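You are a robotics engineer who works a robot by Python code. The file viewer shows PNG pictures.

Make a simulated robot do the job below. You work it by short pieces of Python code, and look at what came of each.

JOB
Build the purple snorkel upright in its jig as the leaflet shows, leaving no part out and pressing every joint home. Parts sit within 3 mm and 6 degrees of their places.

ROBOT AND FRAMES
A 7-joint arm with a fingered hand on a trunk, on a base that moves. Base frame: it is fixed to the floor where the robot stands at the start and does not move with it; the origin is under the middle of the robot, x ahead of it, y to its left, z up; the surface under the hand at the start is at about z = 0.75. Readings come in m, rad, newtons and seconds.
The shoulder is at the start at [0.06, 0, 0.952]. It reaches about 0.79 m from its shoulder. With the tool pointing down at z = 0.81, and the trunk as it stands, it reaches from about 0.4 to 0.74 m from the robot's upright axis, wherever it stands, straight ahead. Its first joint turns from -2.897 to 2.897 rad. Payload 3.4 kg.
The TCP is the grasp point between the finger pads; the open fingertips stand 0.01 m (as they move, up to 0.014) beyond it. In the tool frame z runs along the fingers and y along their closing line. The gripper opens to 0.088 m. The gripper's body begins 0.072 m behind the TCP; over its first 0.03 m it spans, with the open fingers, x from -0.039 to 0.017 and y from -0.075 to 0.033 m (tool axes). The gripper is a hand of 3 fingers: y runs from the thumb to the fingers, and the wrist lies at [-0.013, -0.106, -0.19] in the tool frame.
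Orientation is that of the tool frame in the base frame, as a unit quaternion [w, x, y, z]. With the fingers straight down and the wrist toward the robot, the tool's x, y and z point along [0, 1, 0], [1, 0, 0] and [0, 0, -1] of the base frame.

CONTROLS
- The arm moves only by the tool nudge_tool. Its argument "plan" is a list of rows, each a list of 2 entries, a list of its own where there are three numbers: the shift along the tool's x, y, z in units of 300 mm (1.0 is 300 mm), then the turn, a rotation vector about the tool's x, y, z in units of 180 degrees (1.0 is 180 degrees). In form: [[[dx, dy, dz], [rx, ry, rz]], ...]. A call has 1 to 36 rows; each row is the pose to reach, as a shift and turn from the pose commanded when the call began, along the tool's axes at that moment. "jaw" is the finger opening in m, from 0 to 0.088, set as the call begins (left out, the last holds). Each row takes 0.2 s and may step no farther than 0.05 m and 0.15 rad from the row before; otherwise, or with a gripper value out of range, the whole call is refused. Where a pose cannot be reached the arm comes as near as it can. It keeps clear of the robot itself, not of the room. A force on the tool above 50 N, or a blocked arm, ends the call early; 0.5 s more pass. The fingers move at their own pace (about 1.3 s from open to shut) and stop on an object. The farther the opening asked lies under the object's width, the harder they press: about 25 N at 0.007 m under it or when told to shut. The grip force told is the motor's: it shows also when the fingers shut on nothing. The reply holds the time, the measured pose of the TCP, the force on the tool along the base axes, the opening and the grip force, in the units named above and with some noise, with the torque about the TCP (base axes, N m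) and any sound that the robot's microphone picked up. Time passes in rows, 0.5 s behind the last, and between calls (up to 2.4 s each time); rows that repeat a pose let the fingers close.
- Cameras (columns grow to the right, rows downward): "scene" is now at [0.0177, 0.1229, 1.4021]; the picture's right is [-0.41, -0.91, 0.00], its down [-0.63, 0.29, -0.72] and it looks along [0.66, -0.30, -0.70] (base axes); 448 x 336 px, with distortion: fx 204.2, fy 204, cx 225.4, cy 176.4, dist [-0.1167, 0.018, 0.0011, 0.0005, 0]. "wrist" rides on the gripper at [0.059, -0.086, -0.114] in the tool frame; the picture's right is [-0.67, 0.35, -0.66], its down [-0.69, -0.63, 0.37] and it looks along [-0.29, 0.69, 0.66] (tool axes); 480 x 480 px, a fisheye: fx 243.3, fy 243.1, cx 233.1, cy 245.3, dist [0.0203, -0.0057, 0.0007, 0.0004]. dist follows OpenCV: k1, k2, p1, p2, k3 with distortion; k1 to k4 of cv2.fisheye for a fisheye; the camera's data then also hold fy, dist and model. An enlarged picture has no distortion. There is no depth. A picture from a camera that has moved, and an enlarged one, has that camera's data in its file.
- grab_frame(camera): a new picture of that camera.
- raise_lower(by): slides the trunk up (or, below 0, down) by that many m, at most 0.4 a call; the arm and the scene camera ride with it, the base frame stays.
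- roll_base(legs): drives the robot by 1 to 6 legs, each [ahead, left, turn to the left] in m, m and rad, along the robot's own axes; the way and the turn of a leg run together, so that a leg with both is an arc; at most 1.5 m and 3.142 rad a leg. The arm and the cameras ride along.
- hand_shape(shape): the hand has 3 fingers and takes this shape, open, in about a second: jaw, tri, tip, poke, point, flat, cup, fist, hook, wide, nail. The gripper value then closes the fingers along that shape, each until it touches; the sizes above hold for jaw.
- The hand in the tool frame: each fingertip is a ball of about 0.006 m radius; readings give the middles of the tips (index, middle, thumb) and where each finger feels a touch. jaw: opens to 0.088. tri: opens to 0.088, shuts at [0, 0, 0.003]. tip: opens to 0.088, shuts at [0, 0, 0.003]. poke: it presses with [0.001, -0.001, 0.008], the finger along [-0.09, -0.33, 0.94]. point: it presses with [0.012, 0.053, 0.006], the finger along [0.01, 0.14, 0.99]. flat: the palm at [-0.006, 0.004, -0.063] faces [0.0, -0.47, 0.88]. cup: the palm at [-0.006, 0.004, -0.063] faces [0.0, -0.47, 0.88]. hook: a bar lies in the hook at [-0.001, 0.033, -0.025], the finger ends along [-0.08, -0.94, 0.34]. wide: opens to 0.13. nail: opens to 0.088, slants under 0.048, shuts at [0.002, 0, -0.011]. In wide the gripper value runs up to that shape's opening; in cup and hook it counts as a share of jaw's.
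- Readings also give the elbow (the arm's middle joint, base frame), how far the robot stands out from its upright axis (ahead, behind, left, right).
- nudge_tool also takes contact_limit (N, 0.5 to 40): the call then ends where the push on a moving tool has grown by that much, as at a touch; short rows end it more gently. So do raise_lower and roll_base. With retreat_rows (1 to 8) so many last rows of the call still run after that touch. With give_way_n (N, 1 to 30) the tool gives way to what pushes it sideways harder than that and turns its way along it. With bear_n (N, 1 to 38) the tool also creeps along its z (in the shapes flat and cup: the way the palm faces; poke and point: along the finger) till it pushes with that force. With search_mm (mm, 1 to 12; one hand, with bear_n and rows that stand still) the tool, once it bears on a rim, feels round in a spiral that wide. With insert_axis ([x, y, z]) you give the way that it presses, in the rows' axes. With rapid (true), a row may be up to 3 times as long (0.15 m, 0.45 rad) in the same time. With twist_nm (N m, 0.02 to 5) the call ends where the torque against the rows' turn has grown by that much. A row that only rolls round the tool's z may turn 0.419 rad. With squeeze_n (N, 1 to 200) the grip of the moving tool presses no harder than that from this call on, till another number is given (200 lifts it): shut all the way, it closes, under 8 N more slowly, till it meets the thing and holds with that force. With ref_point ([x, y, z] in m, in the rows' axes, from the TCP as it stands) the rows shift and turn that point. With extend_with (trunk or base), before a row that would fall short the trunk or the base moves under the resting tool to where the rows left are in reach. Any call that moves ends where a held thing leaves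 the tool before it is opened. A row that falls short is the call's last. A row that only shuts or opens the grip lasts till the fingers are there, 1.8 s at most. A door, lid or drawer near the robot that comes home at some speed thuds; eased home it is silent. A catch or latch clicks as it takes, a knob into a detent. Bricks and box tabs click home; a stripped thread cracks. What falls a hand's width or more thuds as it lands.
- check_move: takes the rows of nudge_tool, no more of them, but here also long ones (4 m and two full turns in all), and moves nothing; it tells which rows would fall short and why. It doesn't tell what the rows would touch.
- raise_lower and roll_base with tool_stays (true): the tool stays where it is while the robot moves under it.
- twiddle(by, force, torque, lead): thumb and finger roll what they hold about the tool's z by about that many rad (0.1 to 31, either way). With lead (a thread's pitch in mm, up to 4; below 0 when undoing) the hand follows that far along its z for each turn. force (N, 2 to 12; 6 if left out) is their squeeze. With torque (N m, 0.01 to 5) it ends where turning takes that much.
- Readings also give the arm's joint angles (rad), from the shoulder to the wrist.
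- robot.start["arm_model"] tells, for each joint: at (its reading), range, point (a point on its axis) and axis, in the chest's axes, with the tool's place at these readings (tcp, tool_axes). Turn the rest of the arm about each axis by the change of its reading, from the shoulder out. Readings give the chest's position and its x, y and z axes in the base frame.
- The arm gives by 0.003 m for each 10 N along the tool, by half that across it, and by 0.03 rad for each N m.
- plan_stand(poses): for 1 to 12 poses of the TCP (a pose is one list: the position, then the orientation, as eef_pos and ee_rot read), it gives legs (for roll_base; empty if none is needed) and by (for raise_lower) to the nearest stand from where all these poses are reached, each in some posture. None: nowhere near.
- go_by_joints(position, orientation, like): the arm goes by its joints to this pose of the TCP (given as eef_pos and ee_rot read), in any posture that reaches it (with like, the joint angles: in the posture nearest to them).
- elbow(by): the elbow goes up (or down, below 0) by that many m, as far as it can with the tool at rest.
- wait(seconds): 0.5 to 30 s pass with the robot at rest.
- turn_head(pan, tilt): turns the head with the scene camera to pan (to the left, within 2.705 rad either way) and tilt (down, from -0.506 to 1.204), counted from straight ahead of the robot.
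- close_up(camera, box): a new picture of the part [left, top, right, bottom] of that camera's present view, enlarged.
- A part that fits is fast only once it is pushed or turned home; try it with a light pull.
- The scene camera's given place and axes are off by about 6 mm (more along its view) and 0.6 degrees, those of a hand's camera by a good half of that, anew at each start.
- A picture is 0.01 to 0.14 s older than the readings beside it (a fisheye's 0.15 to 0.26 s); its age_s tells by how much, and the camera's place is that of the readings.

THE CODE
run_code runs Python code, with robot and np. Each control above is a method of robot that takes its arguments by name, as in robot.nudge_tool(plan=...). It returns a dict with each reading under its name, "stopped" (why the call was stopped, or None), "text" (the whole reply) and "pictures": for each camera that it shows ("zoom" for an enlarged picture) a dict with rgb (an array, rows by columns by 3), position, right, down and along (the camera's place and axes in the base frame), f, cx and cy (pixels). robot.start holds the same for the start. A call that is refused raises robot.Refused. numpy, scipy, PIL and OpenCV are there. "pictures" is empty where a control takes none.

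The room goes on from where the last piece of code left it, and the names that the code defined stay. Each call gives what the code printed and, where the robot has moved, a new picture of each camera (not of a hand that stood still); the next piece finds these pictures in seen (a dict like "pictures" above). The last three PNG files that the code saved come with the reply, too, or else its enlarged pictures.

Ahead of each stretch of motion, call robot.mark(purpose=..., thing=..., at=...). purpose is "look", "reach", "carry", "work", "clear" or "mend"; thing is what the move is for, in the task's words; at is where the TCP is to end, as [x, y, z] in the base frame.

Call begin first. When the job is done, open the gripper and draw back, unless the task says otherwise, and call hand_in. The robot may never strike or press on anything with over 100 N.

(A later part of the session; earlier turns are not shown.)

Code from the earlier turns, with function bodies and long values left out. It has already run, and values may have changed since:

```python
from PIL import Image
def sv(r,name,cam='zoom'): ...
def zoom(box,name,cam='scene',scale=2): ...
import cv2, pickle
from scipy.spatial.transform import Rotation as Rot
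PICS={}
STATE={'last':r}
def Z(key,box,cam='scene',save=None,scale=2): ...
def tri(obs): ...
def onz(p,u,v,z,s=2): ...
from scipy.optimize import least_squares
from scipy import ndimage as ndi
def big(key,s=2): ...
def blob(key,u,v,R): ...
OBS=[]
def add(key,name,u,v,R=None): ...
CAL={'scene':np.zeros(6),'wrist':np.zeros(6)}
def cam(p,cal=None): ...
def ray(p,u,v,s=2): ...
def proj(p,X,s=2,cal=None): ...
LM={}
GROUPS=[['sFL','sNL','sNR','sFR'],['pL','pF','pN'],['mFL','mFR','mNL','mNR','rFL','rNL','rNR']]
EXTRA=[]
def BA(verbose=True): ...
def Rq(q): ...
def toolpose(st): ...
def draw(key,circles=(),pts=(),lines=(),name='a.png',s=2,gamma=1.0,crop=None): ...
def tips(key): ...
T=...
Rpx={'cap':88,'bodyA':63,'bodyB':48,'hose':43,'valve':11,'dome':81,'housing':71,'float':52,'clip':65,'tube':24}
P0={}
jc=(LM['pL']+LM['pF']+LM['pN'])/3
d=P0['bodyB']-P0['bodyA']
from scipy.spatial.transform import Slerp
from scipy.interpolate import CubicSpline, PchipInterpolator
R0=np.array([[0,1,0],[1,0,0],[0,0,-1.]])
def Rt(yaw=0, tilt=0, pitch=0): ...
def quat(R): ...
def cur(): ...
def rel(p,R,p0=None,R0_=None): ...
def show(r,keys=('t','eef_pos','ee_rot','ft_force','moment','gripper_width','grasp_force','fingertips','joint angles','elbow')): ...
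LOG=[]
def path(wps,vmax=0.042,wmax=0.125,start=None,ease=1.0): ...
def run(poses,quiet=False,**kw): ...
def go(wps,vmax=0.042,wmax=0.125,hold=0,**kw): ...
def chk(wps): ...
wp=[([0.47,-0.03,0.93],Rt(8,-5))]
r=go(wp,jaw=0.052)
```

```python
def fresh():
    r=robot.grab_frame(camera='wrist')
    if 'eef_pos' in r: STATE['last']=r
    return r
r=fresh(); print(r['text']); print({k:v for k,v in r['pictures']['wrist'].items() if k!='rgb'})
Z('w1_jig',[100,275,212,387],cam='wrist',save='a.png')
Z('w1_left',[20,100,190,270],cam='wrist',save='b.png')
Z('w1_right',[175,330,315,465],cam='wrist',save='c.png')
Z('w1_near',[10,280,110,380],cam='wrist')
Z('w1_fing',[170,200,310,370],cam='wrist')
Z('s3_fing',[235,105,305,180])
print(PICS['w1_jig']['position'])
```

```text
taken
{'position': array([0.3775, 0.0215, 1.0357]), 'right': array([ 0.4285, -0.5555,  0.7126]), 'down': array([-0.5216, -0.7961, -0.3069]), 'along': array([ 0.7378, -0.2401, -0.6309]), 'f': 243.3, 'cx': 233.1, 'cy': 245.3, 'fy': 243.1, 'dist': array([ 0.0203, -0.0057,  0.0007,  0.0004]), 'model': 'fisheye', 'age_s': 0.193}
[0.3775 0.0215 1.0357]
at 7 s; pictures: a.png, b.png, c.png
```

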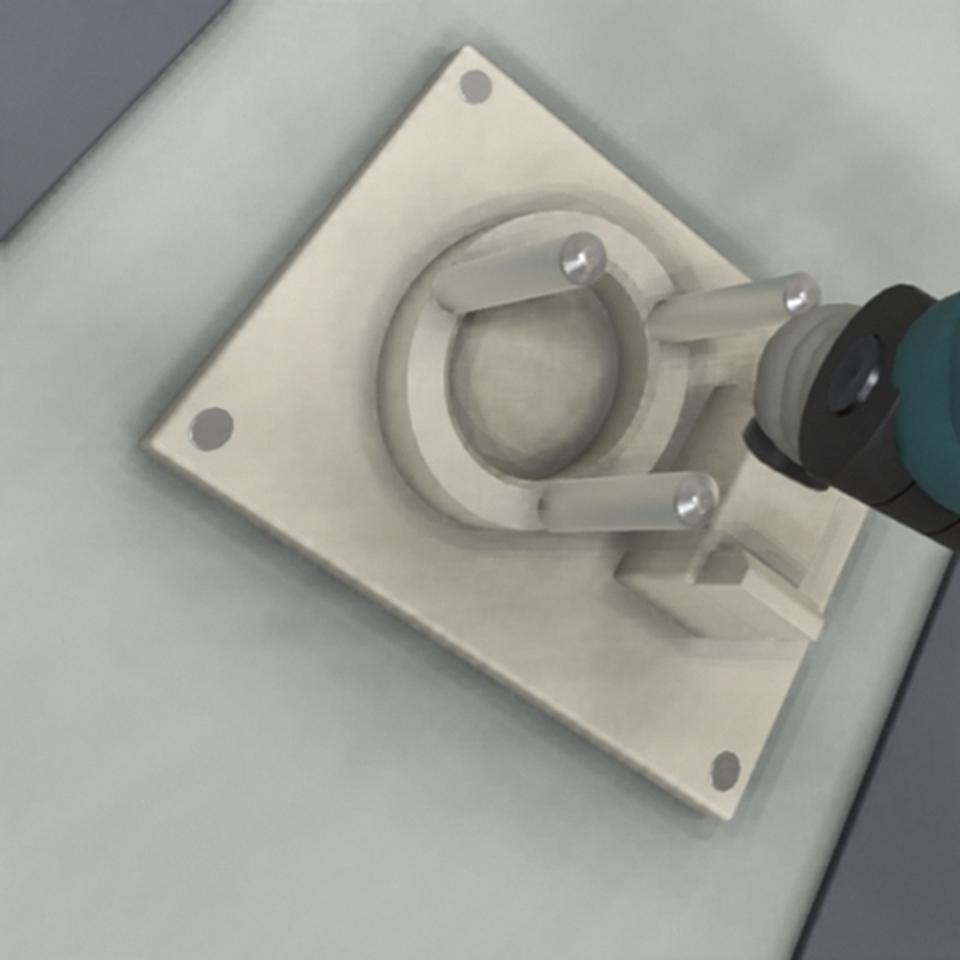

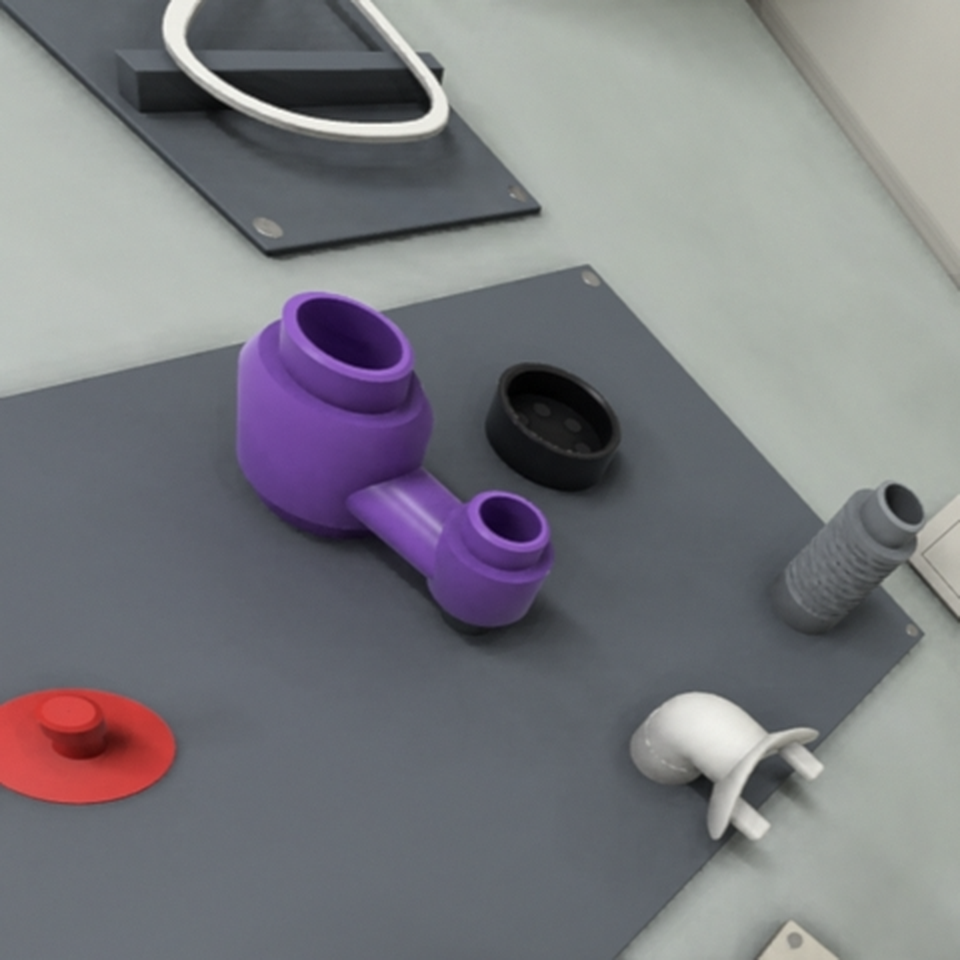

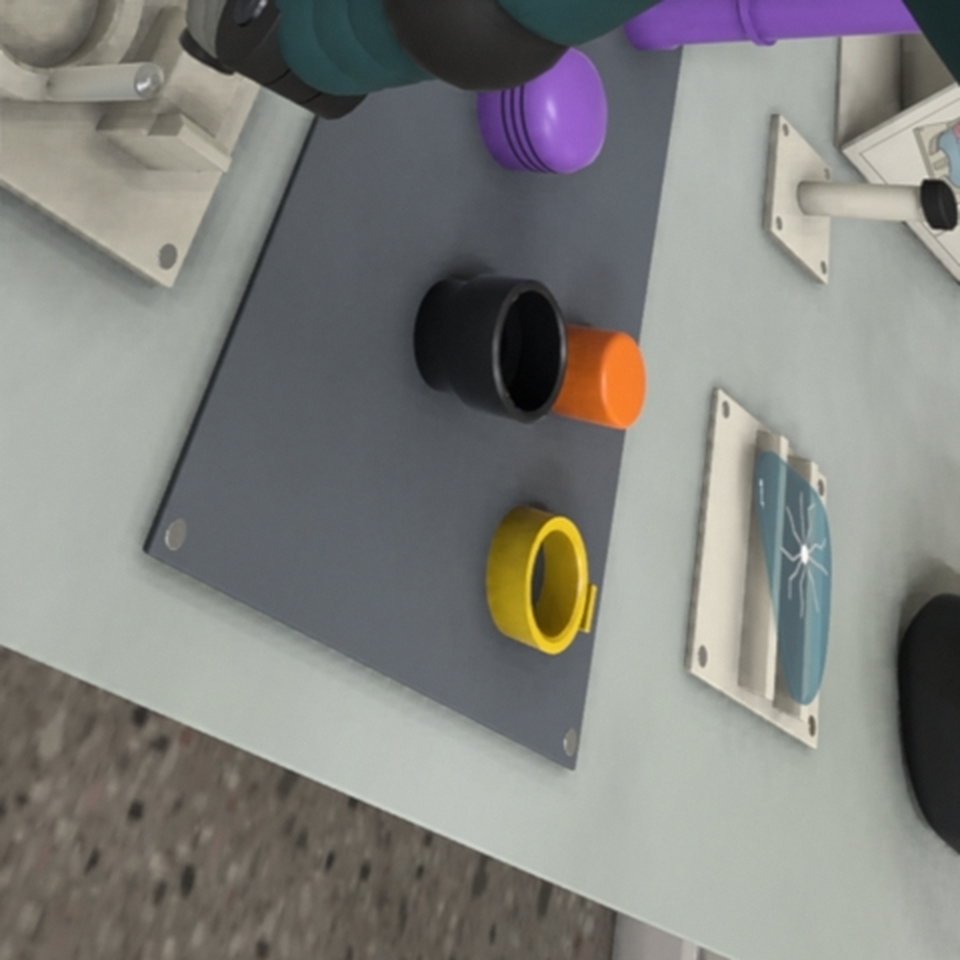

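```python
def camR(p):
    R=np.stack([p['right'],p['down'],p['along']],1); U,_,Vt=np.linalg.svd(R); return U@Vt
s0=robot.start; pw=s0['pictures']['wrist']
Rtool=np.array(s0['arm_model']['tool_axes']).T
Rch=np.array(s0['chest axes']).T
print(Rch@Rtool, Rq(s0['ee_rot']))
p0,Rr=toolpose(s0)
print(Rr.T@(pw['position']-p0), Rr.T@camR(pw))
p0,Rr=toolpose(PICS['w0_tip']['state']); print(Rr.T@(PICS['w0_tip']['position']-p0), Rr.T@camR(PICS['w0_tip']))
MNT_t=Rr.T@(PICS['w0_tip']['position']-p0); MNT_R=Rr.T@camR(PICS['w0_tip'])
def tool_from(p):
    if isinstance(p,str): p=PICS[p]
    R=camR(p)@MNT_R.T; return p['position']-R@MNT_t,R
print(tool_from('w1_jig')[0], quat(tool_from('w1_jig')[1]), quat(Rt(8,-5)))
for n,uv in dict(sFL=(476,87,16),sNL=(212,428,21),sNR=(724,770,16),pL=(583,260,0),pF=(800,296,0),pN=(696,501,0)).items(): add('w1_jig',n,uv[0],uv[1],R=uv[2])
for n,uv in dict(mFL=(590,277,10),mFR=(911,630,6),uN=(266,227,12),uF=(516,193,8)).items(): add('w1_left',n,uv[0],uv[1],R=uv[2])
for n,uv in dict(uN=(307,309,10),uF=(495,264,7)).items(): add('w0_left',n,uv[0],uv[1],R=uv[2])
for n,uv in dict(uN=(135,317,7)).items(): add('s2_left',n,uv[0],uv[1],R=uv[2])
for n,uv in dict(rNL=(176,535,13),rNR=(570,742,9),tFL=(726,410,6),tNL=(703,656,7)).items(): add('w1_right',n,uv[0],uv[1],R=uv[2])
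add('s2_right','tNL',717,460,R=5)
u,v=proj('w1_near',LM['mNR'])[0]; print(u,v); Image.fromarray(big('w1_near')).save('a.png')
BA()
```

```text
[[ 0.0001  1.     -0.0001]
 [ 1.     -0.0001  0.    ]
 [ 0.     -0.0001 -1.    ]] [[ 0.  1.  0.]
 [ 1.  0.  0.]
 [ 0.  0. -1.]]
[ 0.0608 -0.0854 -0.1131] [[-0.6701 -0.6852 -0.2855]
 [ 0.3473 -0.6293  0.6953]
 [-0.656   0.3668  0.6596]]
[ 0.0609 -0.0851 -0.1131] [[-0.6699 -0.6853 -0.2857]
 [ 0.3487 -0.6301  0.6938]
 [-0.6555  0.3652  0.661 ]]
[ 0.4721 -0.0362  0.9286] [np.float64(0.03417590005870892), np.float64(0.6546977902081323), np.float64(0.7546378660443078), np.float64(-0.02691658380736349)] [np.float64(0.03291996952806721), np.float64(0.6554346061656868), np.float64(0.7539912639323507), np.float64(-0.028616892920063135)]
541.9833973290774 444.99341488163805
scene [-1.6091  0.2528  6.8474 -1.7405 18.2702  3.7124] sd [2.3537 2.5281 3.7656 2.3516 2.3263 2.5405]
wrist [ 4.9685 -0.5103  2.2202 -4.6448  3.1892 -2.5396] sd [2.5002 1.9254 3.65   2.8459 1.4183 1.9469]
rms 0.5250084928300538
mFL [0.6331 0.2222 0.7596] [3.4374 1.9622 3.2935]
mFR [0.6646 0.0431 0.7596] [3.5665 2.1074 3.2932]
mNL [0.3619 0.1766 0.7596] [2.9739 1.7873 3.293 ]
mNR [ 0.3928 -0.0035  0.7596] [3.0918 1.8643 3.2923]
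pF [ 0.509  -0.0826  0.8176] [3.2187 2.0013 3.2771]
pL [ 0.4855 -0.0502  0.8176] [3.1637 1.9666 3.2771]
pN [ 0.4743 -0.0888  0.8176] [3.1778 1.9689 3.2766]
qA [ 0.7261 -0.4375  0.7651] [5.4924 3.2596 4.582 ]
qB [ 0.6792 -0.4456  0.765 ] [5.1766 3.2066 4.534 ]
rFL [ 0.699  -0.1524  0.7596] [3.8259 2.2399 3.293 ]
rNL [ 0.4269 -0.1993  0.7596] [3.319  1.9604 3.2908]
rNR [ 0.4582 -0.3804  0.7596] [3.6275 2.1195 3.2922]
sFL [ 0.5166 -0.0297  0.7637] [3.2448 1.9595 3.2712]
sFR [ 0.5354 -0.1396  0.7637] [3.3894 2.0213 3.2715]
sNL [ 0.4501 -0.0413  0.7637] [3.1596 1.9057 3.2708]
sNR [ 0.4691 -0.1509  0.7637] [3.2922 1.9632 3.2704]
tFL [ 0.588  -0.4345  0.7599] [3.866  2.2493 3.3461]
tNL [ 0.5094 -0.4474  0.7602] [3.8117 2.5176 3.3965]
uF [0.6286 0.2559 0.7594] [4.3036 3.1648 4.407 ]
uN [0.54   0.2417 0.7587] [3.2055 1.9669 3.4406]
at 7 s; pictures: a.png
```

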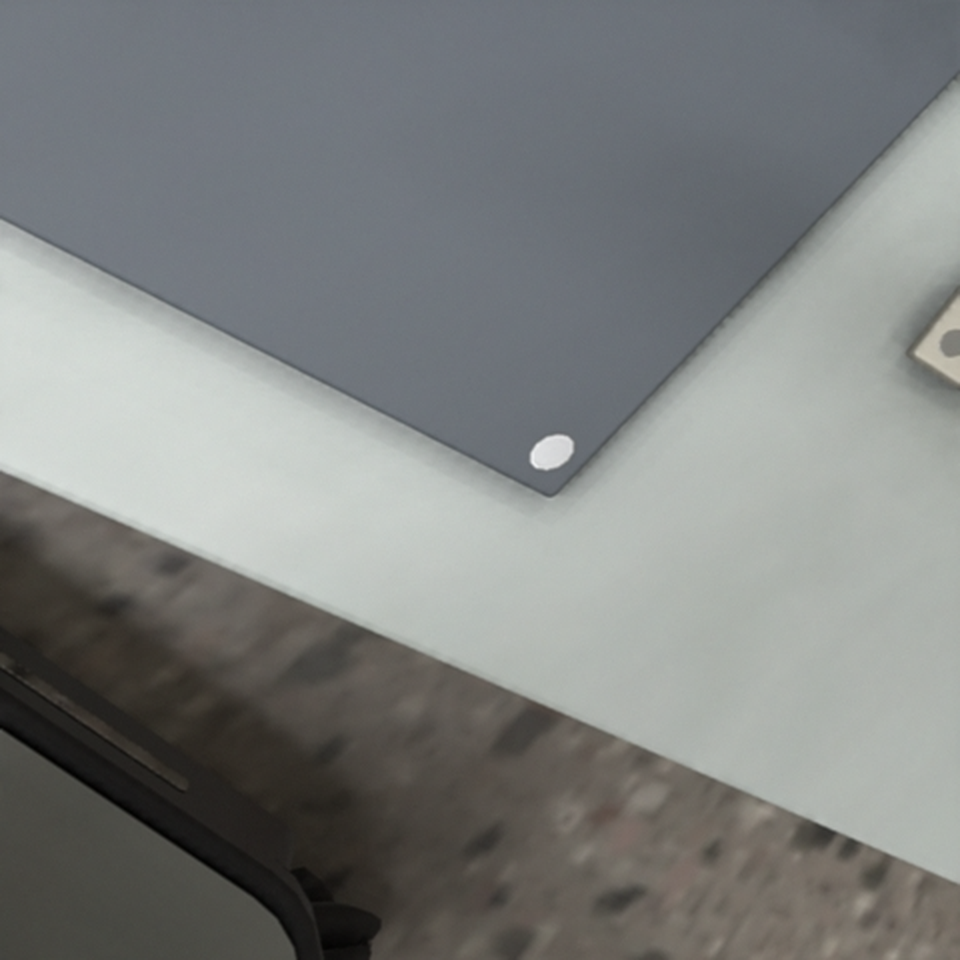

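```python
r=robot.wait(seconds=0.5); STATE['last']=r; print(r['text'])
p=Z('w1_near2',[10,280,110,380],cam='wrist'); print(p['position'])
p0,Rr=cur(); print(Rr.T@(p['position']-p0), Rr.T@camR(p))
print(blob('w1_near2',551,452,22),blob('w1_near',551,452,22))
add('w1_near','mNR',551,452,R=22)
BA(False)
Z('w1_fing',[170,200,310,370],cam='wrist'); Z('s3_fing',[235,105,305,180])
draw('w1_fing',pts=tips('w1_fing'),name='a.png'); draw('s3_fing',pts=tips('s3_fing'),name='b.png')
```

```text
t: 7.4
eef_pos: [0.472, -0.0342, 0.9291]
ee_rot: [0.033, 0.655, 0.755, -0.027]
ft_force: [0.0, -0.3, 0.4]
mean force: [0.17, 0.15, 0.07]
moment: [0.02, -0.02, 0.0]
gripper_width: 0.0508
grasp_force: 0.0
shape: tip
fingertips: [[0.0001, 0.0324, 0.003], [-0.0079, -0.0033, -0.0389], [0.0001, -0.033, 0.0019]]
joint angles: [0.358, -0.086, 0.202, 2.075, 0.255, 0.518, -0.501]
elbow: [0.0731, 0.0015, 1.2178]
trunk travel left (down, up): [-0.425, 0.165]
robot x, y, heading: [0.0026, 0.0006, -0.004]
stands out: [0.518, 0.245, 0.238, 0.237]
chest position: [-0.001, 0.0, 0.9514]
chest axes: [[1.0, 0.0, 0.0005], [0.0, 1.0, -0.0005], [-0.0005, 0.0005, 1.0]]
head pan, tilt: [-0.15, 0.92]
[0.3775 0.0215 1.0356]
[ 0.0592 -0.0854 -0.1122] [[-0.6688 -0.6859 -0.2869]
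 [ 0.3476 -0.6296  0.6948]
 [-0.6572  0.365   0.6595]]
(np.float64(544.0680628272252), np.float64(448.0593368237347)) (np.float64(551.2171628721541), np.float64(451.79772329246936))
scene [-1.76   -0.3141  6.8341 -2.1174 18.6483  4.4374] sd [2.3751 2.5097 3.802  2.3353 2.3436 2.503 ]
wrist [ 5.252  -0.5761  2.3736 -5.3002  3.1217 -1.9892] sd [2.54   1.9301 3.6733 2.8598 1.4148 1.9091]
rms 0.5423215362714378
at 7 s; pictures: scene, wrist, a.png, b.png
```

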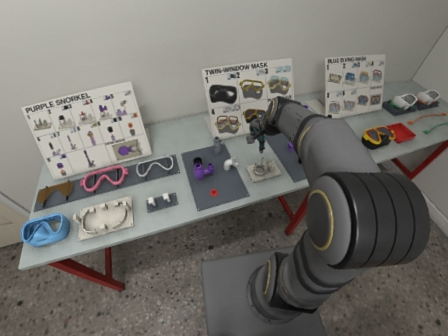

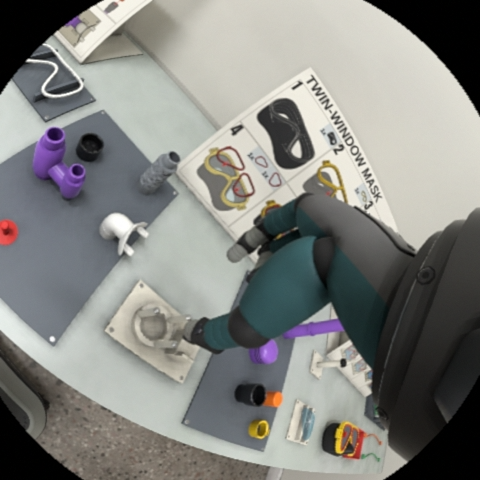

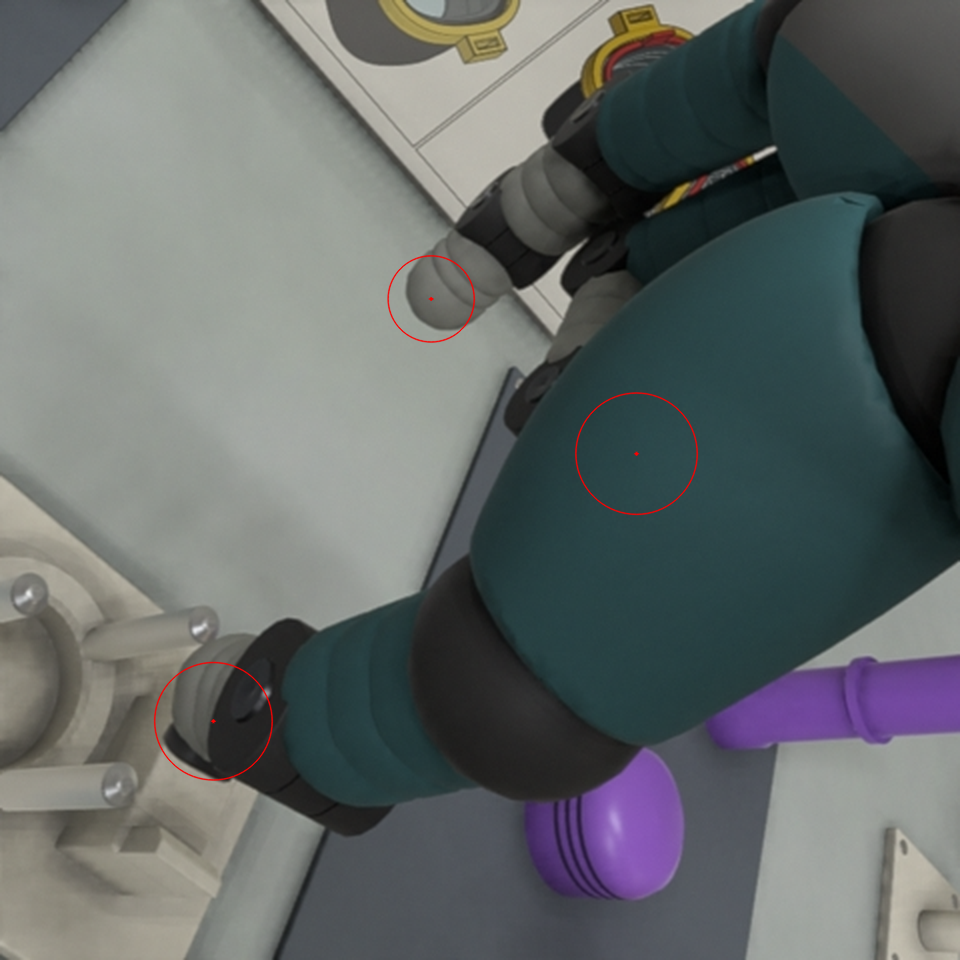

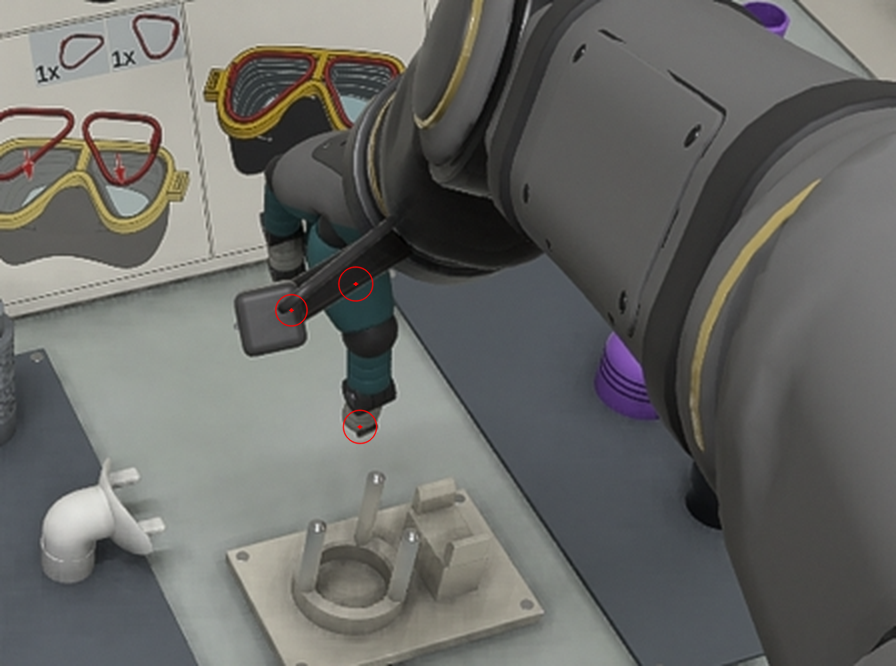

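```python
OBS[:]=[o for o in OBS if not o[0].startswith('w1_')]
Z('w1_jig',[100,275,212,387],cam='wrist',save='a.png')
Z('w1_left',[20,100,190,270],cam='wrist')
Z('w1_right',[175,330,315,465],cam='wrist')
Z('w1_near',[10,280,110,380],cam='wrist')
for n,uv in dict(sFL=(469,83,16),sNL=(204,424,21),sNR=(719,767,16)).items(): add('w1_jig',n,uv[0],uv[1],R=uv[2])
for n,uv in dict(mFL=(587,276,10),mFR=(909,629,6),uN=(263,226,12),uF=(514,192,8)).items(): add('w1_left',n,uv[0],uv[1],R=uv[2])
for n,uv in dict(rNL=(173,534,13),rNR=(568,741,9),tFL=(724,409,6),tNL=(701,655,7)).items(): add('w1_right',n,uv[0],uv[1],R=uv[2])
add('w1_near','mNR',544,448,R=22)
print(OBS[-12:])
Z('w1_idx',[212,225,272,285],cam='wrist',save='b.png'); Z('w1_thb',[170,302,230,362],cam='wrist',save='c.png');
```

```text
[('w1_jig', 'sFL', np.float64(468.26635514018693), np.float64(82.43107476635514)), ('w1_jig', 'sNL', np.float64(202.7553411440386), np.float64(423.95451412818744)), ('w1_jig', 'sNR', np.float64(717.8815060908084), np.float64(766.8892580287929)), ('w1_left', 'mFL', np.float64(586.2647058823529), np.float64(276.36470588235295)), ('w1_left', 'mFR', np.float64(908.3689320388349), np.float64(628.1941747572815)), ('w1_left', 'uN', np.float64(262.81315789473683), np.float64(225.2157894736842)), ('w1_left', 'uF', np.float64(513.5), np.float64(192.99137931034483)), ('w1_right', 'rNL', np.float64(170.0890538033395), np.float64(531.8923933209647)), ('w1_right', 'rNR', np.float64(565.6519823788547), np.float64(740.546255506608)), ('w1_right', 'tFL', np.float64(722.7528089887641), np.float64(407.91011235955057)), ('w1_right', 'tNL', np.float64(699.2537313432836), np.float64(654.7313432835821)), ('w1_near', 'mNR', np.float64(544.0753064798599), np.float64(448.0753064798599))]
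at 7 s; pictures: a.png, b.png, c.png
```

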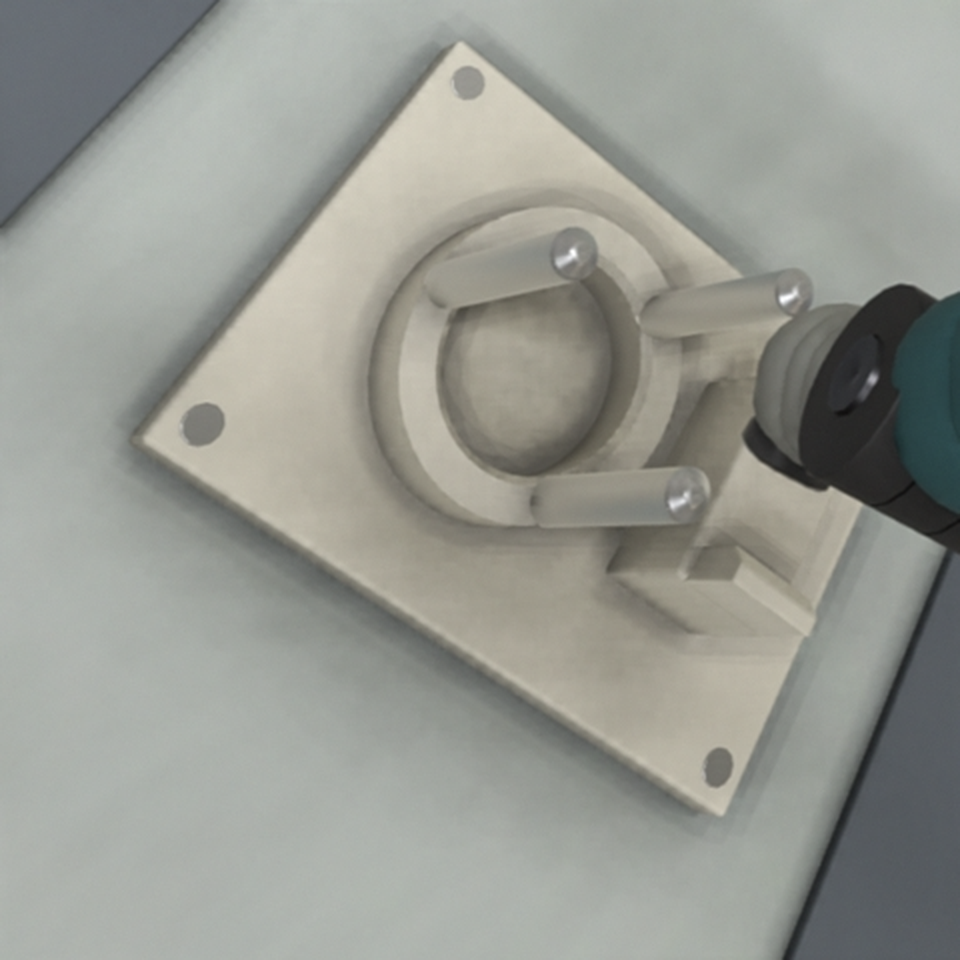

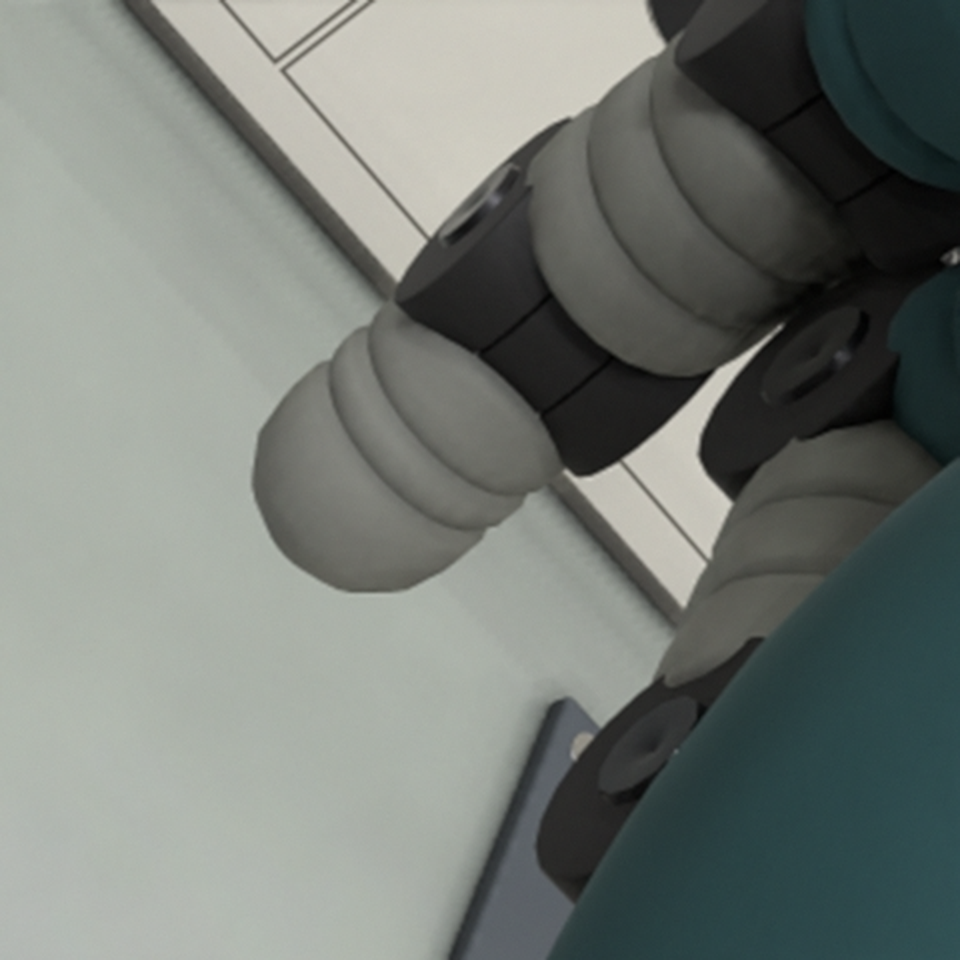

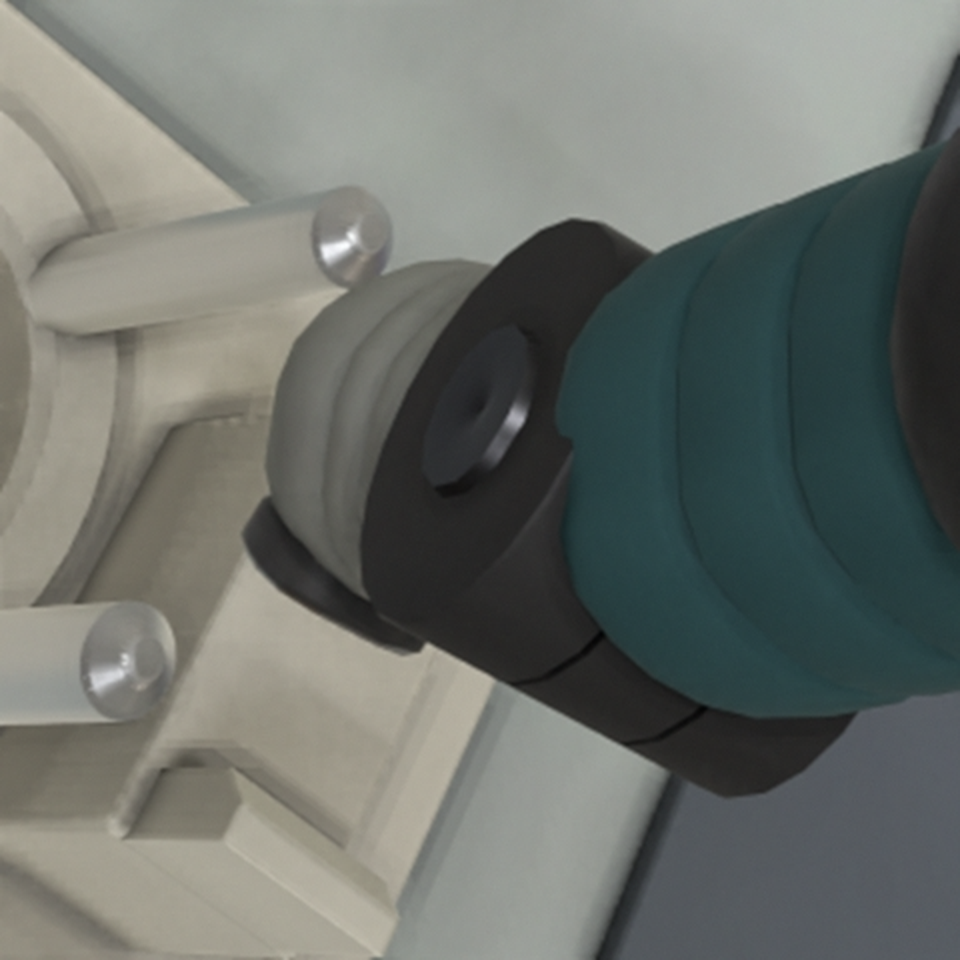

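```python
for n,uv in dict(pL=(578,255),pF=(795,292),pN=(690,496)).items(): add('w1_jig',n,*uv)
NOM_t=np.array([0.059,-0.086,-0.114]); NOM_R=(Rq(s0['ee_rot']).T@camR(pw))
VIEW={}
def vid(key): return key.split('_')[0]
for k in PICS: PICS[k]['key']=k
_Z=Z
def Z(key,box,cam='scene',save=None,scale=2):
    p=_Z(key,box,cam,save,scale); p['key']=key; p['R']=camR(p); return p
for k in PICS: PICS[k]['R']=camR(PICS[k])
def rv(v):
    return Rot.from_rotvec(v).as_matrix()
def cam(p,cal=None):
    if isinstance(p,str): p=PICS[p]
    cal=cal or {**CAL,**VIEW}
    c=cal[p['cam']]+cal.get(vid(p['key']),0)
    R=p['R']
    return p['position']+R@c[:3], R@rv(c[3:])
def camtool(cal=None):
    c=(cal or CAL)['wrist']; return NOM_t+NOM_R@c[:3], NOM_R@rv(c[3:])
def projT(key,X,cal=None,s=2):
    p=PICS[key]; o,R=camtool(cal); d=(np.atleast_2d(X)-o)@R
    return (np.stack([p['cx']+p['f']*d[:,0]/d[:,2],p['cy']+p['f']*d[:,1]/d[:,2]],-1)+0.5)*s-0.5
def truetool(key):
    o,R=cam(key); t,Rm=camtool(); Rr=R@Rm.T; return o-Rr@t,Rr
TIPOBS=[('w1_idx',0,370,475,0.0005),('w1_thb',2,440,440,0.0012),('w0_tip',0,455,235,0.0007),('w0_tip',2,162,805,0.0012),('w0_fing',1,490,274,0.0007)]
def BA(verbose=True,show_names=None):
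    names=sorted({o[1] for o in OBS}); views=sorted({vid(o[0]) for o in OBS})
    for n in names:
        if n not in LM:
            o=[o for o in OBS if o[1]==n][0]; LM[n]=onz(o[0],o[2],o[3],0.81 if n[0]=='p' else 0.755)
    x0=np.concatenate([CAL['scene'],CAL['wrist']]+[VIEW.get(v,np.zeros(6)) for v in views]+[LM[n] for n in names]); nv=12+6*len(views)
    keys=sorted({o[0] for o in OBS}); idx={k:[i for i,o in enumerate(OBS) if o[0]==k] for k in keys}
    UV=np.array([o[2:4] for o in OBS],float); NI=np.array([names.index(o[1]) for o in OBS])
    SG=np.array([np.hypot(0.7,2*PICS[o[0]]['f']*np.hypot(0.0003,(0.0003 if o[1][0]=='p' else 0.0001)/np.linalg.norm(LM[o[1]]-PICS[o[0]]['position']))) for o in OBS])
    def res(x):
        cal={'scene':x[:6],'wrist':x[6:12]}; cal.update({v:x[12+6*i:18+6*i] for i,v in enumerate(views)})
        X=x[nv:].reshape(-1,3); L=dict(zip(names,X))
        e=np.zeros_like(UV)
        for k in keys: e[idx[k]]=proj(k,X[NI[idx[k]]],cal=cal)-UV[idx[k]]
        r=list((e/SG[:,None]).ravel())
        for key,i,u,v,sg in TIPOBS:
            p=PICS[key]; r+=list((projT(key,p['state']['fingertips'][i],cal)[0]-[u,v])/(sg*2*p['f']/0.16))
        r+=list(x[:6]/[.005,.005,.008,.01,.01,.01])+list(x[6:12]/[.003,.003,.004,.006,.006,.006])
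        for v in views: r+=list(cal[v]/([.0007]*3+[.001]*3))
        for g in GROUPS:
            g=[n for n in g if n in L]
            zs=np.array([L[n][2] for n in g]); r+=list((zs-zs.mean())/0.0001)
        for f in EXTRA: r+=list(f(cal,L))
        r+=list((X[:,2]-0.76)/0.2)
        return np.array(r)
    s=least_squares(res,x0,x_scale=1e-3,loss='soft_l1',f_scale=2)
    x=s.x; CAL['scene']=x[:6];CAL['wrist']=x[6:12]
    for i,v in enumerate(views): VIEW[v]=x[12+6*i:18+6*i]
    cov=np.linalg.inv(s.jac.T@s.jac); sd=np.sqrt(np.diag(cov))
    for i,n in enumerate(names): LM[n]=x[nv+3*i:nv+3+3*i]
    r=res(x)
    print('scene',x[:6]*1e3,'sd',sd[:6]*1e3); print('wrist',x[6:12]*1e3,'sd',sd[6:12]*1e3); print('rms',np.sqrt(np.mean(r[:2*len(OBS)]**2)),'tips',r[2*len(OBS):2*len(OBS)+2*len(TIPOBS)].round(1))
    print('cam in tool',camtool()[0])
    for v in views: print(' ',v,(VIEW[v]*1e3).round(2))
    for i,n in enumerate(names):
        if verbose or n in('pL','pF','pN','sFL','mFL'): print(n,LM[n],(sd[nv+3*i:nv+3+3*i]*1e3).round(1))
    for i,o in enumerate(OBS):
        if np.hypot(*r[2*i:2*i+2])>2.5: print('  big',o,r[2*i:2*i+2])
BA(False)
for k in ['w0_tip','w1_idx']: print(k,truetool(k)[0],PICS[k]['state']['eef_pos'])
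T['cap'].append(('w1_left',555,408)); T['bodyA'].append(('w1_left',345,334)); T['bodyB'].append(('w1_left',508,516))
for k,o in T.items():
    X,e=tri(o); P0[k]=X; print(k,X,e,'h',round(X[2]-LM['mFL'][2],4))
```

```text
scene [ 0.0568  1.1124  5.1492 -5.4259 13.3109  4.2696] sd [2.2784 2.0112 2.5693 2.6319 3.0533 3.1908]
wrist [ 3.2111  1.5932  4.2063 -3.1074 -0.9958 -0.9924] sd [0.542  0.6889 1.5611 3.2048 2.4609 2.6259]
rms 0.3365116641771843 tips [-0.6 -0.2 -0.9  0.6  0.2  2.   1.5 -0.5  0.4 -1.1]
cam in tool [ 0.0546 -0.083  -0.1127]
  s2 [ 0.    0.02  0.04 -0.05  0.11  0.04]
  w0 [ 0.08  0.58  0.53  0.22 -0.1  -0.02]
  w1 [ 0.03 -0.64 -0.52 -0.27  0.08  0.02]
mFL [0.6338 0.2262 0.7539] [2.4 1.8 2. ]
pF [ 0.5087 -0.0816  0.8126] [1.6 1.  1.8]
pL [ 0.4853 -0.0491  0.8127] [1.5 1.  1.8]
pN [ 0.4739 -0.0879  0.8127] [1.5 0.9 1.8]
sFL [ 0.5163 -0.0281  0.7581] [1.6 1.  1.9]
w0_tip [ 0.3554 -0.2224  1.1008] [0.3547, -0.2237, 1.1023]
w1_idx [ 0.4725 -0.0338  0.9279] [0.472, -0.0342, 0.9291]
cap [0.5669 0.1643 0.7752] [0.21, 0.19, 0.33] h 0.0214
bodyA [0.4991 0.1629 0.8232] [0.4, 0.13, 0.39] h 0.0693
bodyB [0.5072 0.1179 0.8111] [0.13, 0.63, 0.5] h 0.0572
hose [0.6202 0.078  0.8325] [0.68, 0.68] h 0.0786
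valve [0.419  0.118  0.7744] [0.01, 0.01] h 0.0205
dome [ 0.5953 -0.2516  0.7816] [0.34, 0.34] h 0.0277
housing [ 0.5138 -0.2616  0.7924] [0.31, 0.31] h 0.0386
float [ 0.5378 -0.3203  0.7848] [0.14, 0.14] h 0.031
clip [ 0.48   -0.3292  0.7734] [0.39, 0.39] h 0.0196
tube [ 0.6735 -0.2953  0.9134] [0.31, 0.31] h 0.1595
at 7 s; pictures: none, as the robot has not moved
```

```python
wp=[([0.556,0.152,0.885],Rt(-12,-16)),([0.567,0.165,0.82],Rt(-15,-18))]
chk(wp)
r=go(wp,hold=1)
def auto(key,center,half,cam_='wrist',save=None):
    # zoom box round a base-frame point; half = half-size in m
    full=robot.grab_frame(camera=cam_)['pictures'][cam_] if True else None
    full=dict(full); full['cam']=cam_; full['key']=key; full['R']=camR(full)
    o,R=cam(full); t=np.linspace(0,2*np.pi,12,endpoint=False)
    d=np.array(center)-o; dist=np.linalg.norm(d); d/=dist
    a=np.cross(d,[0.1,0.2,1]); a/=np.linalg.norm(a); b=np.cross(d,a)
    X=(np.array(center)+half*(np.outer(np.cos(t),a)+np.outer(np.sin(t),b))-o)@R
    K=np.array([[full['f'],0,full['cx']],[0,full['fy'],full['cy']],[0,0,1.]])
    if cam_=='wrist': uv=cv2.fisheye.projectPoints(X.reshape(-1,1,3),np.zeros(3),np.zeros(3),K,np.array(full['dist'],float))[0].reshape(-1,2)
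    else: uv=cv2.projectPoints(X,np.zeros(3),np.zeros(3),K,np.array(full['dist'],float))[0].reshape(-1,2)
    H,W=full['rgb'].shape[:2]
    box=[max(0,uv[:,0].min()),max(0,uv[:,1].min()),min(W,uv[:,0].max()),min(H,uv[:,1].max())]
    if box[2]-box[0]<4 or box[3]-box[1]<4: return None
    return Z(key,box,cam=cam_,save=save)
def marks(view,names=None,cam_='wrist',tol=0.004):
    # sight known screws automatically
    out=[]
    for n in (names or [n for n in LM if n[0] in 'msrut']):
        key=f'{view}_{n}'
        try: p=auto(key,LM[n],0.022,cam_)
        except Exception as e: continue
        if p is None: continue
        o,R=cam(p); d=(LM[n]-o)@R
        if d[2]<0.25*np.linalg.norm(d) or np.linalg.norm(d)>(0.6 if cam_=='wrist' else 1.2): continue
        # rectify the plane round the screw
        g=np.arange(-48,49)*0.0002; gx,gy=np.meshgrid(g,g)
        uv=proj(key,LM[n]+np.stack([gx.ravel(),gy.ravel(),0*gx.ravel()],1),s=1)
        H,W=p['rgb'].shape[:2]
        ins=((uv[:,0]>=0)&(uv[:,0]<W-1)&(uv[:,1]>=0)&(uv[:,1]<H-1)).reshape(gx.shape)
        if ins[20:-20,20:-20].mean()<0.99: continue
        im=ndi.map_coordinates(p['rgb'].astype(float).mean(2),[uv[:,1],uv[:,0]],order=1,mode='nearest').reshape(gx.shape).astype(np.float32)
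        k=np.arange(-22,23)*0.0002; kx,ky=np.meshgrid(k,k); rr=np.hypot(kx,ky)
        tm=np.clip((0.003-rr)/0.0005+0.5,0,1).astype(np.float32); mk=(rr<0.0043).astype(np.float32)
        cc=cv2.matchTemplate(im,tm,cv2.TM_CCOEFF_NORMED,mask=mk); cc=np.nan_to_num(cc)*(-1 if n[0] in 'st' else 1)
        j,i=np.unravel_index(np.argmax(cc),cc.shape)
        if cc[j,i]<0.8 or min(i,j)<1 or max(i,j)>cc.shape[0]-2: continue
        di=0.5*(cc[j,i-1]-cc[j,i+1])/(cc[j,i-1]-2*cc[j,i]+cc[j,i+1]); dj=0.5*(cc[j-1,i]-cc[j+1,i])/(cc[j-1,i]-2*cc[j,i]+cc[j+1,i])
        off=np.array([i+di-26,j+dj-26,0])*0.0002
        u,v=proj(key,LM[n]+off)[0]
        OBS[:]=[o for o in OBS if not(o[0]==key and o[1]==n)]
        OBS.append((key,n,u,v)); out.append((n,(off[:2]*1e3).round(1).tolist(),round(float(cc[j,i]),2)))
    print(out)
marks('w2')
auto('w2_cap',P0['cap']+[0,0,0.01],0.055,save='a.png');
```

```text
every row is in reach
fingertips at the last pose, as now bent (base frame): [[0.596, 0.16, 0.816], [0.564, 0.174, 0.859], [0.533, 0.177, 0.818]]
t: 9.6
eef_pos: [0.5644, 0.1705, 0.8174]
ee_rot: [0.094, 0.784, 0.6, -0.129]
ft_force: [-1.1, -0.1, 0.1]
moment: [-0.01, 0.02, 0.0]
gripper_width: 0.0508
grasp_force: 0.2
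fingertips: [[0.0001, 0.0324, 0.003], [-0.0079, -0.0033, -0.0389], [0.0001, -0.033, 0.0019]]
joint angles: [-0.298, 0.733, 0.337, 1.384, -1.066, 1.051, 1.25]
elbow: [0.2454, 0.0677, 1.1233]
joints allow a turn about the tool's z of: [0.873, -1.92]
rows 10 err mm [-2.6  5.5 -2.6] deg [-0.24    0.5044 -0.2131]
[('mFL', [-1.6, 1.0], 0.89), ('mFR', [-2.2, 4.0], 0.94), ('mNR', [2.4, 4.7], 0.97), ('uF', [-1.0, 1.1], 0.9), ('uN', [-0.0, 0.6], 0.84)]
at 10 s; pictures: scene, wrist, a.png
```

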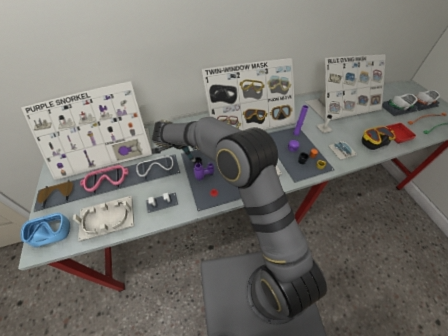

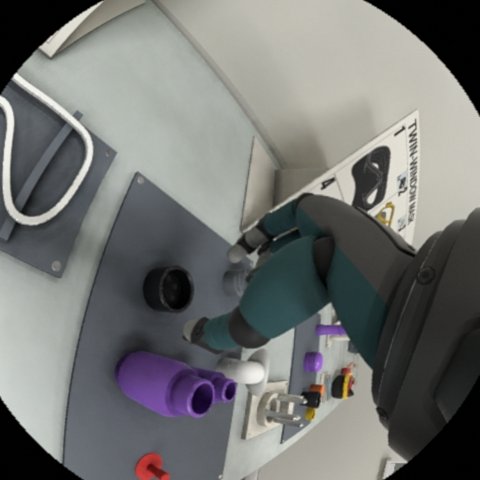

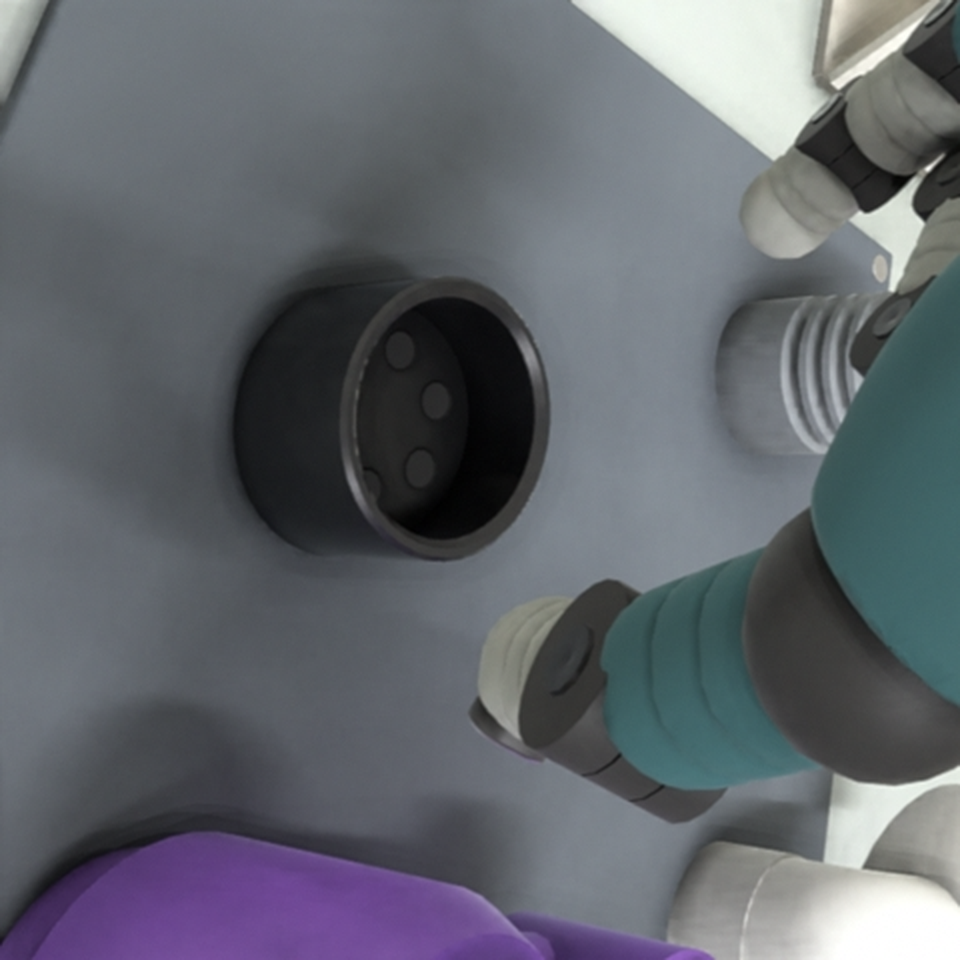

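```python
BA(False)
def edgepts(key,C,r,Rm=np.eye(3),search=0.0015,mode='all',n=72,gamma=0.6,sign=0,arc=None):
    p=PICS[key]; im=(p['rgb']/255.)**gamma
    im=np.stack([ndi.gaussian_filter(im[...,c],0.8) for c in range(3)],-1)
    t=np.linspace(0,2*np.pi,n,endpoint=False); C=np.array(C)
    nrm=np.outer(np.cos(t),Rm[:,0])+np.outer(np.sin(t),Rm[:,1]); X=C+r*nrm
    o=cam(key)[0]; face=np.einsum('ij,ij->i',nrm,(o-X))/np.linalg.norm(((o-X)-np.outer((o-X)@Rm[:,2],Rm[:,2])),axis=1)
    keep={'all':face>-2,'near':face>0.15,'far':face<-0.15}[mode]
    if arc is not None: keep&=((np.degrees(t)-arc[0])%360)<=((arc[1]-arc[0])%360)
    uv=proj(key,X,1); tg=np.roll(uv,-1,0)-np.roll(uv,1,0); nn=np.stack([tg[:,1],-tg[:,0]],1); nn/=np.linalg.norm(nn,axis=1)[:,None]
    nn*=np.sign(np.einsum('ij,ij->i',nn,uv-uv.mean(0)))[:,None]
    w=max(2,search*p['f']/((C-o)@cam(key)[1][:,2])); s=np.arange(-w,w+.01,0.25); out=[]
    H,W=im.shape[:2]
    for i in np.where(keep)[0]:
        q=uv[i]+np.outer(s,nn[i])
        if q.min()<0 or q[:,0].max()>W-1 or q[:,1].max()>H-1: continue
        pr=np.stack([ndi.map_coordinates(im[...,c],[q[:,1],q[:,0]],order=1) for c in range(3)],1)
        d=np.gradient(ndi.gaussian_filter1d(pr,2,axis=0),axis=0)
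        g=np.linalg.norm(d,axis=1) if sign==0 else sign*d.sum(1)
        j=np.argmax(g)
        if 0<j<len(s)-1 and g[j]>0.002: out.append(q[j])
    return np.array(out).reshape(-1,2)
def circ_res(key,q,C,r,Rm=np.eye(3)):
    t=np.linspace(0,2*np.pi,181); uv=proj(key,np.array(C)+r*(np.outer(np.cos(t),Rm[:,0])+np.outer(np.sin(t),Rm[:,1])),1)
    j=np.argmin(((q[:,None]-uv[None,:-1])**2).sum(-1),1); tg=uv[(j+1)%180]-uv[(j-1)%180]; nn=np.stack([tg[:,1],-tg[:,0]],1); nn/=np.linalg.norm(nn,axis=1)[:,None]
    return np.einsum('ij,ij->i',q-uv[j],nn)*((np.array(C)-cam(key)[0])@cam(key)[1][:,2])/PICS[key]['f']
def fitrev(C,rings,uses,free='xy',freer=(),freeh=(),Rm=np.eye(3),searches=(0.003,0.0015,0.0008),verbose=True):
    # rings: list of [h,r]; uses: list of (key,ring,mode[,dict])
    C=np.array(C,float); rings=[list(g) for g in rings]; Rm=Rm.copy()
    for se in searches:
        E=[(u[0],u[1],edgepts(u[0],C+Rm[:,2]*rings[u[1]][0],rings[u[1]][1],Rm,se,u[2],**(u[3] if len(u)>3 else {}))) for u in uses]
        def un(x):
            c=C.copy(); g=[list(a) for a in rings]; k=0; R2=Rm
            for a,ch in enumerate('xyz'):
                if ch in free: c[a]+=x[k]; k+=1
            if 't' in free: R2=rv([x[k]*30,x[k+1]*30,0])@Rm; k+=2
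            for i in freer: g[i][1]+=x[k]; k+=1
            for i in freeh: g[i][0]+=x[k]; k+=1
            return c,g,R2
        def res(x):
            c,g,R2=un(x); return np.concatenate([circ_res(k,q,c+R2[:,2]*g[i][0],g[i][1],R2) for k,i,q in E if len(q)]+[x*0.005])
        nx=sum(ch in free for ch in 'xyz')+2*('t' in free)+len(freer)+len(freeh)
        s=least_squares(res,np.zeros(nx),x_scale=1e-3,loss='cauchy',f_scale=se/5,diff_step=None)
        C,rings,Rm=un(s.x)
    if verbose: print('C',C,'rings',np.round(np.array(rings)*1e3,1).tolist(),'axis',Rm[:,2].round(3),'med mm',[(len(q),round(float(np.median(np.abs(circ_res(k,q,C+Rm[:,2]*rings[i][0],rings[i][1],Rm))))*1e3,2)) for k,i,q in E if len(q)])
    return C,rings,Rm
def circs(C,rings,Rm=np.eye(3)): return [(np.array(C)+Rm[:,2]*h,r,Rm) for h,r in rings]
ZM=LM['mFL'][2]
X,e=tri(T['cap']+[('w2_cap',445,419)]); print(X,e,ZM)
C,g,_=fitrev([X[0],X[1],ZM],[[0.0005,0.018],[0.0208,0.018],[0.021,0.015]],[('w2_cap',0,'near'),('w2_cap',1,'far'),('w1_left',0,'near'),('w1_left',1,'far'),('s2_body',1,'far'),('w0_body',0,'near'),('w0_body',1,'far')],free='xy',freer=(0,1),freeh=(0,1))
draw('w2_cap',circs(C,g),pts=tips('w2_cap'),gamma=0.6)
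print(truetool('w2_cap')[0],cur()[0])
for uv in [(400,350),(436,400),(420,468)]: print([ (onz('w2_cap',*uv,ZM+h)-C).round(4) for h in (0.002,0.004,0.006)])
```

```text
scene [-1.1188  1.3466  4.9961 -5.9519 14.8381  4.728 ] sd [1.9982 1.811  2.3271 2.2518 2.3703 2.5072]
wrist [ 3.1711  1.4905  4.3655 -4.2463 -0.4887 -0.7919] sd [0.4423 0.5891 1.4424 2.3534 1.4576 1.808 ]
rms 0.35640742775234113 tips [-0.7 -0.4 -0.9  0.7  0.1  1.9  1.4 -0.5  0.4 -1.2]
cam in tool [ 0.0546 -0.0828 -0.1127]
  s2 [-0.02  0.03  0.04 -0.06  0.12  0.05]
  w0 [ 0.13  0.97  0.5   0.08 -0.27 -0.07]
  w1 [-0.49 -0.41  0.1  -0.21 -0.21  0.05]
  w2 [ 0.67 -0.26 -0.6  -0.02  0.55  0.03]
mFL [0.6345 0.2262 0.7521] [1.  1.2 1.1]
pF [ 0.5091 -0.0821  0.8111] [1.  0.9 1.2]
pL [ 0.4857 -0.0494  0.8111] [1.  0.9 1.2]
pN [ 0.4742 -0.0883  0.8111] [1.  0.9 1.2]
sFL [ 0.5168 -0.0285  0.7564] [1.  0.9 1.1]
[0.5683 0.1648 0.7726] [0.58, 0.06, 0.42, 0.34] 0.7521416056006033
C [0.5691 0.1646 0.7521] rings [[0.6, 17.9], [20.4, 15.3], [21.0, 15.0]] axis [0. 0. 1.] med mm [(30, 0.13), (36, 0.1), (31, 0.17), (34, 0.02), (33, 0.1), (32, 0.14), (34, 0.02)]
[0.5663 0.1709 0.8172] [0.5644 0.1705 0.8174]
[array([ 0.0117, -0.0025,  0.002 ]), array([ 0.0108, -0.001 ,  0.004 ]), array([0.0098, 0.0005, 0.006 ])]
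[array([ 0.0086, -0.0118,  0.002 ]), array([ 0.0077, -0.0102,  0.004 ]), array([ 0.0068, -0.0086,  0.006 ])]
[array([-0.0011, -0.0137,  0.002 ]), array([-0.0018, -0.012 ,  0.004 ]), array([-0.0026, -0.0104,  0.006 ])]
at 10 s; pictures: a.png
```

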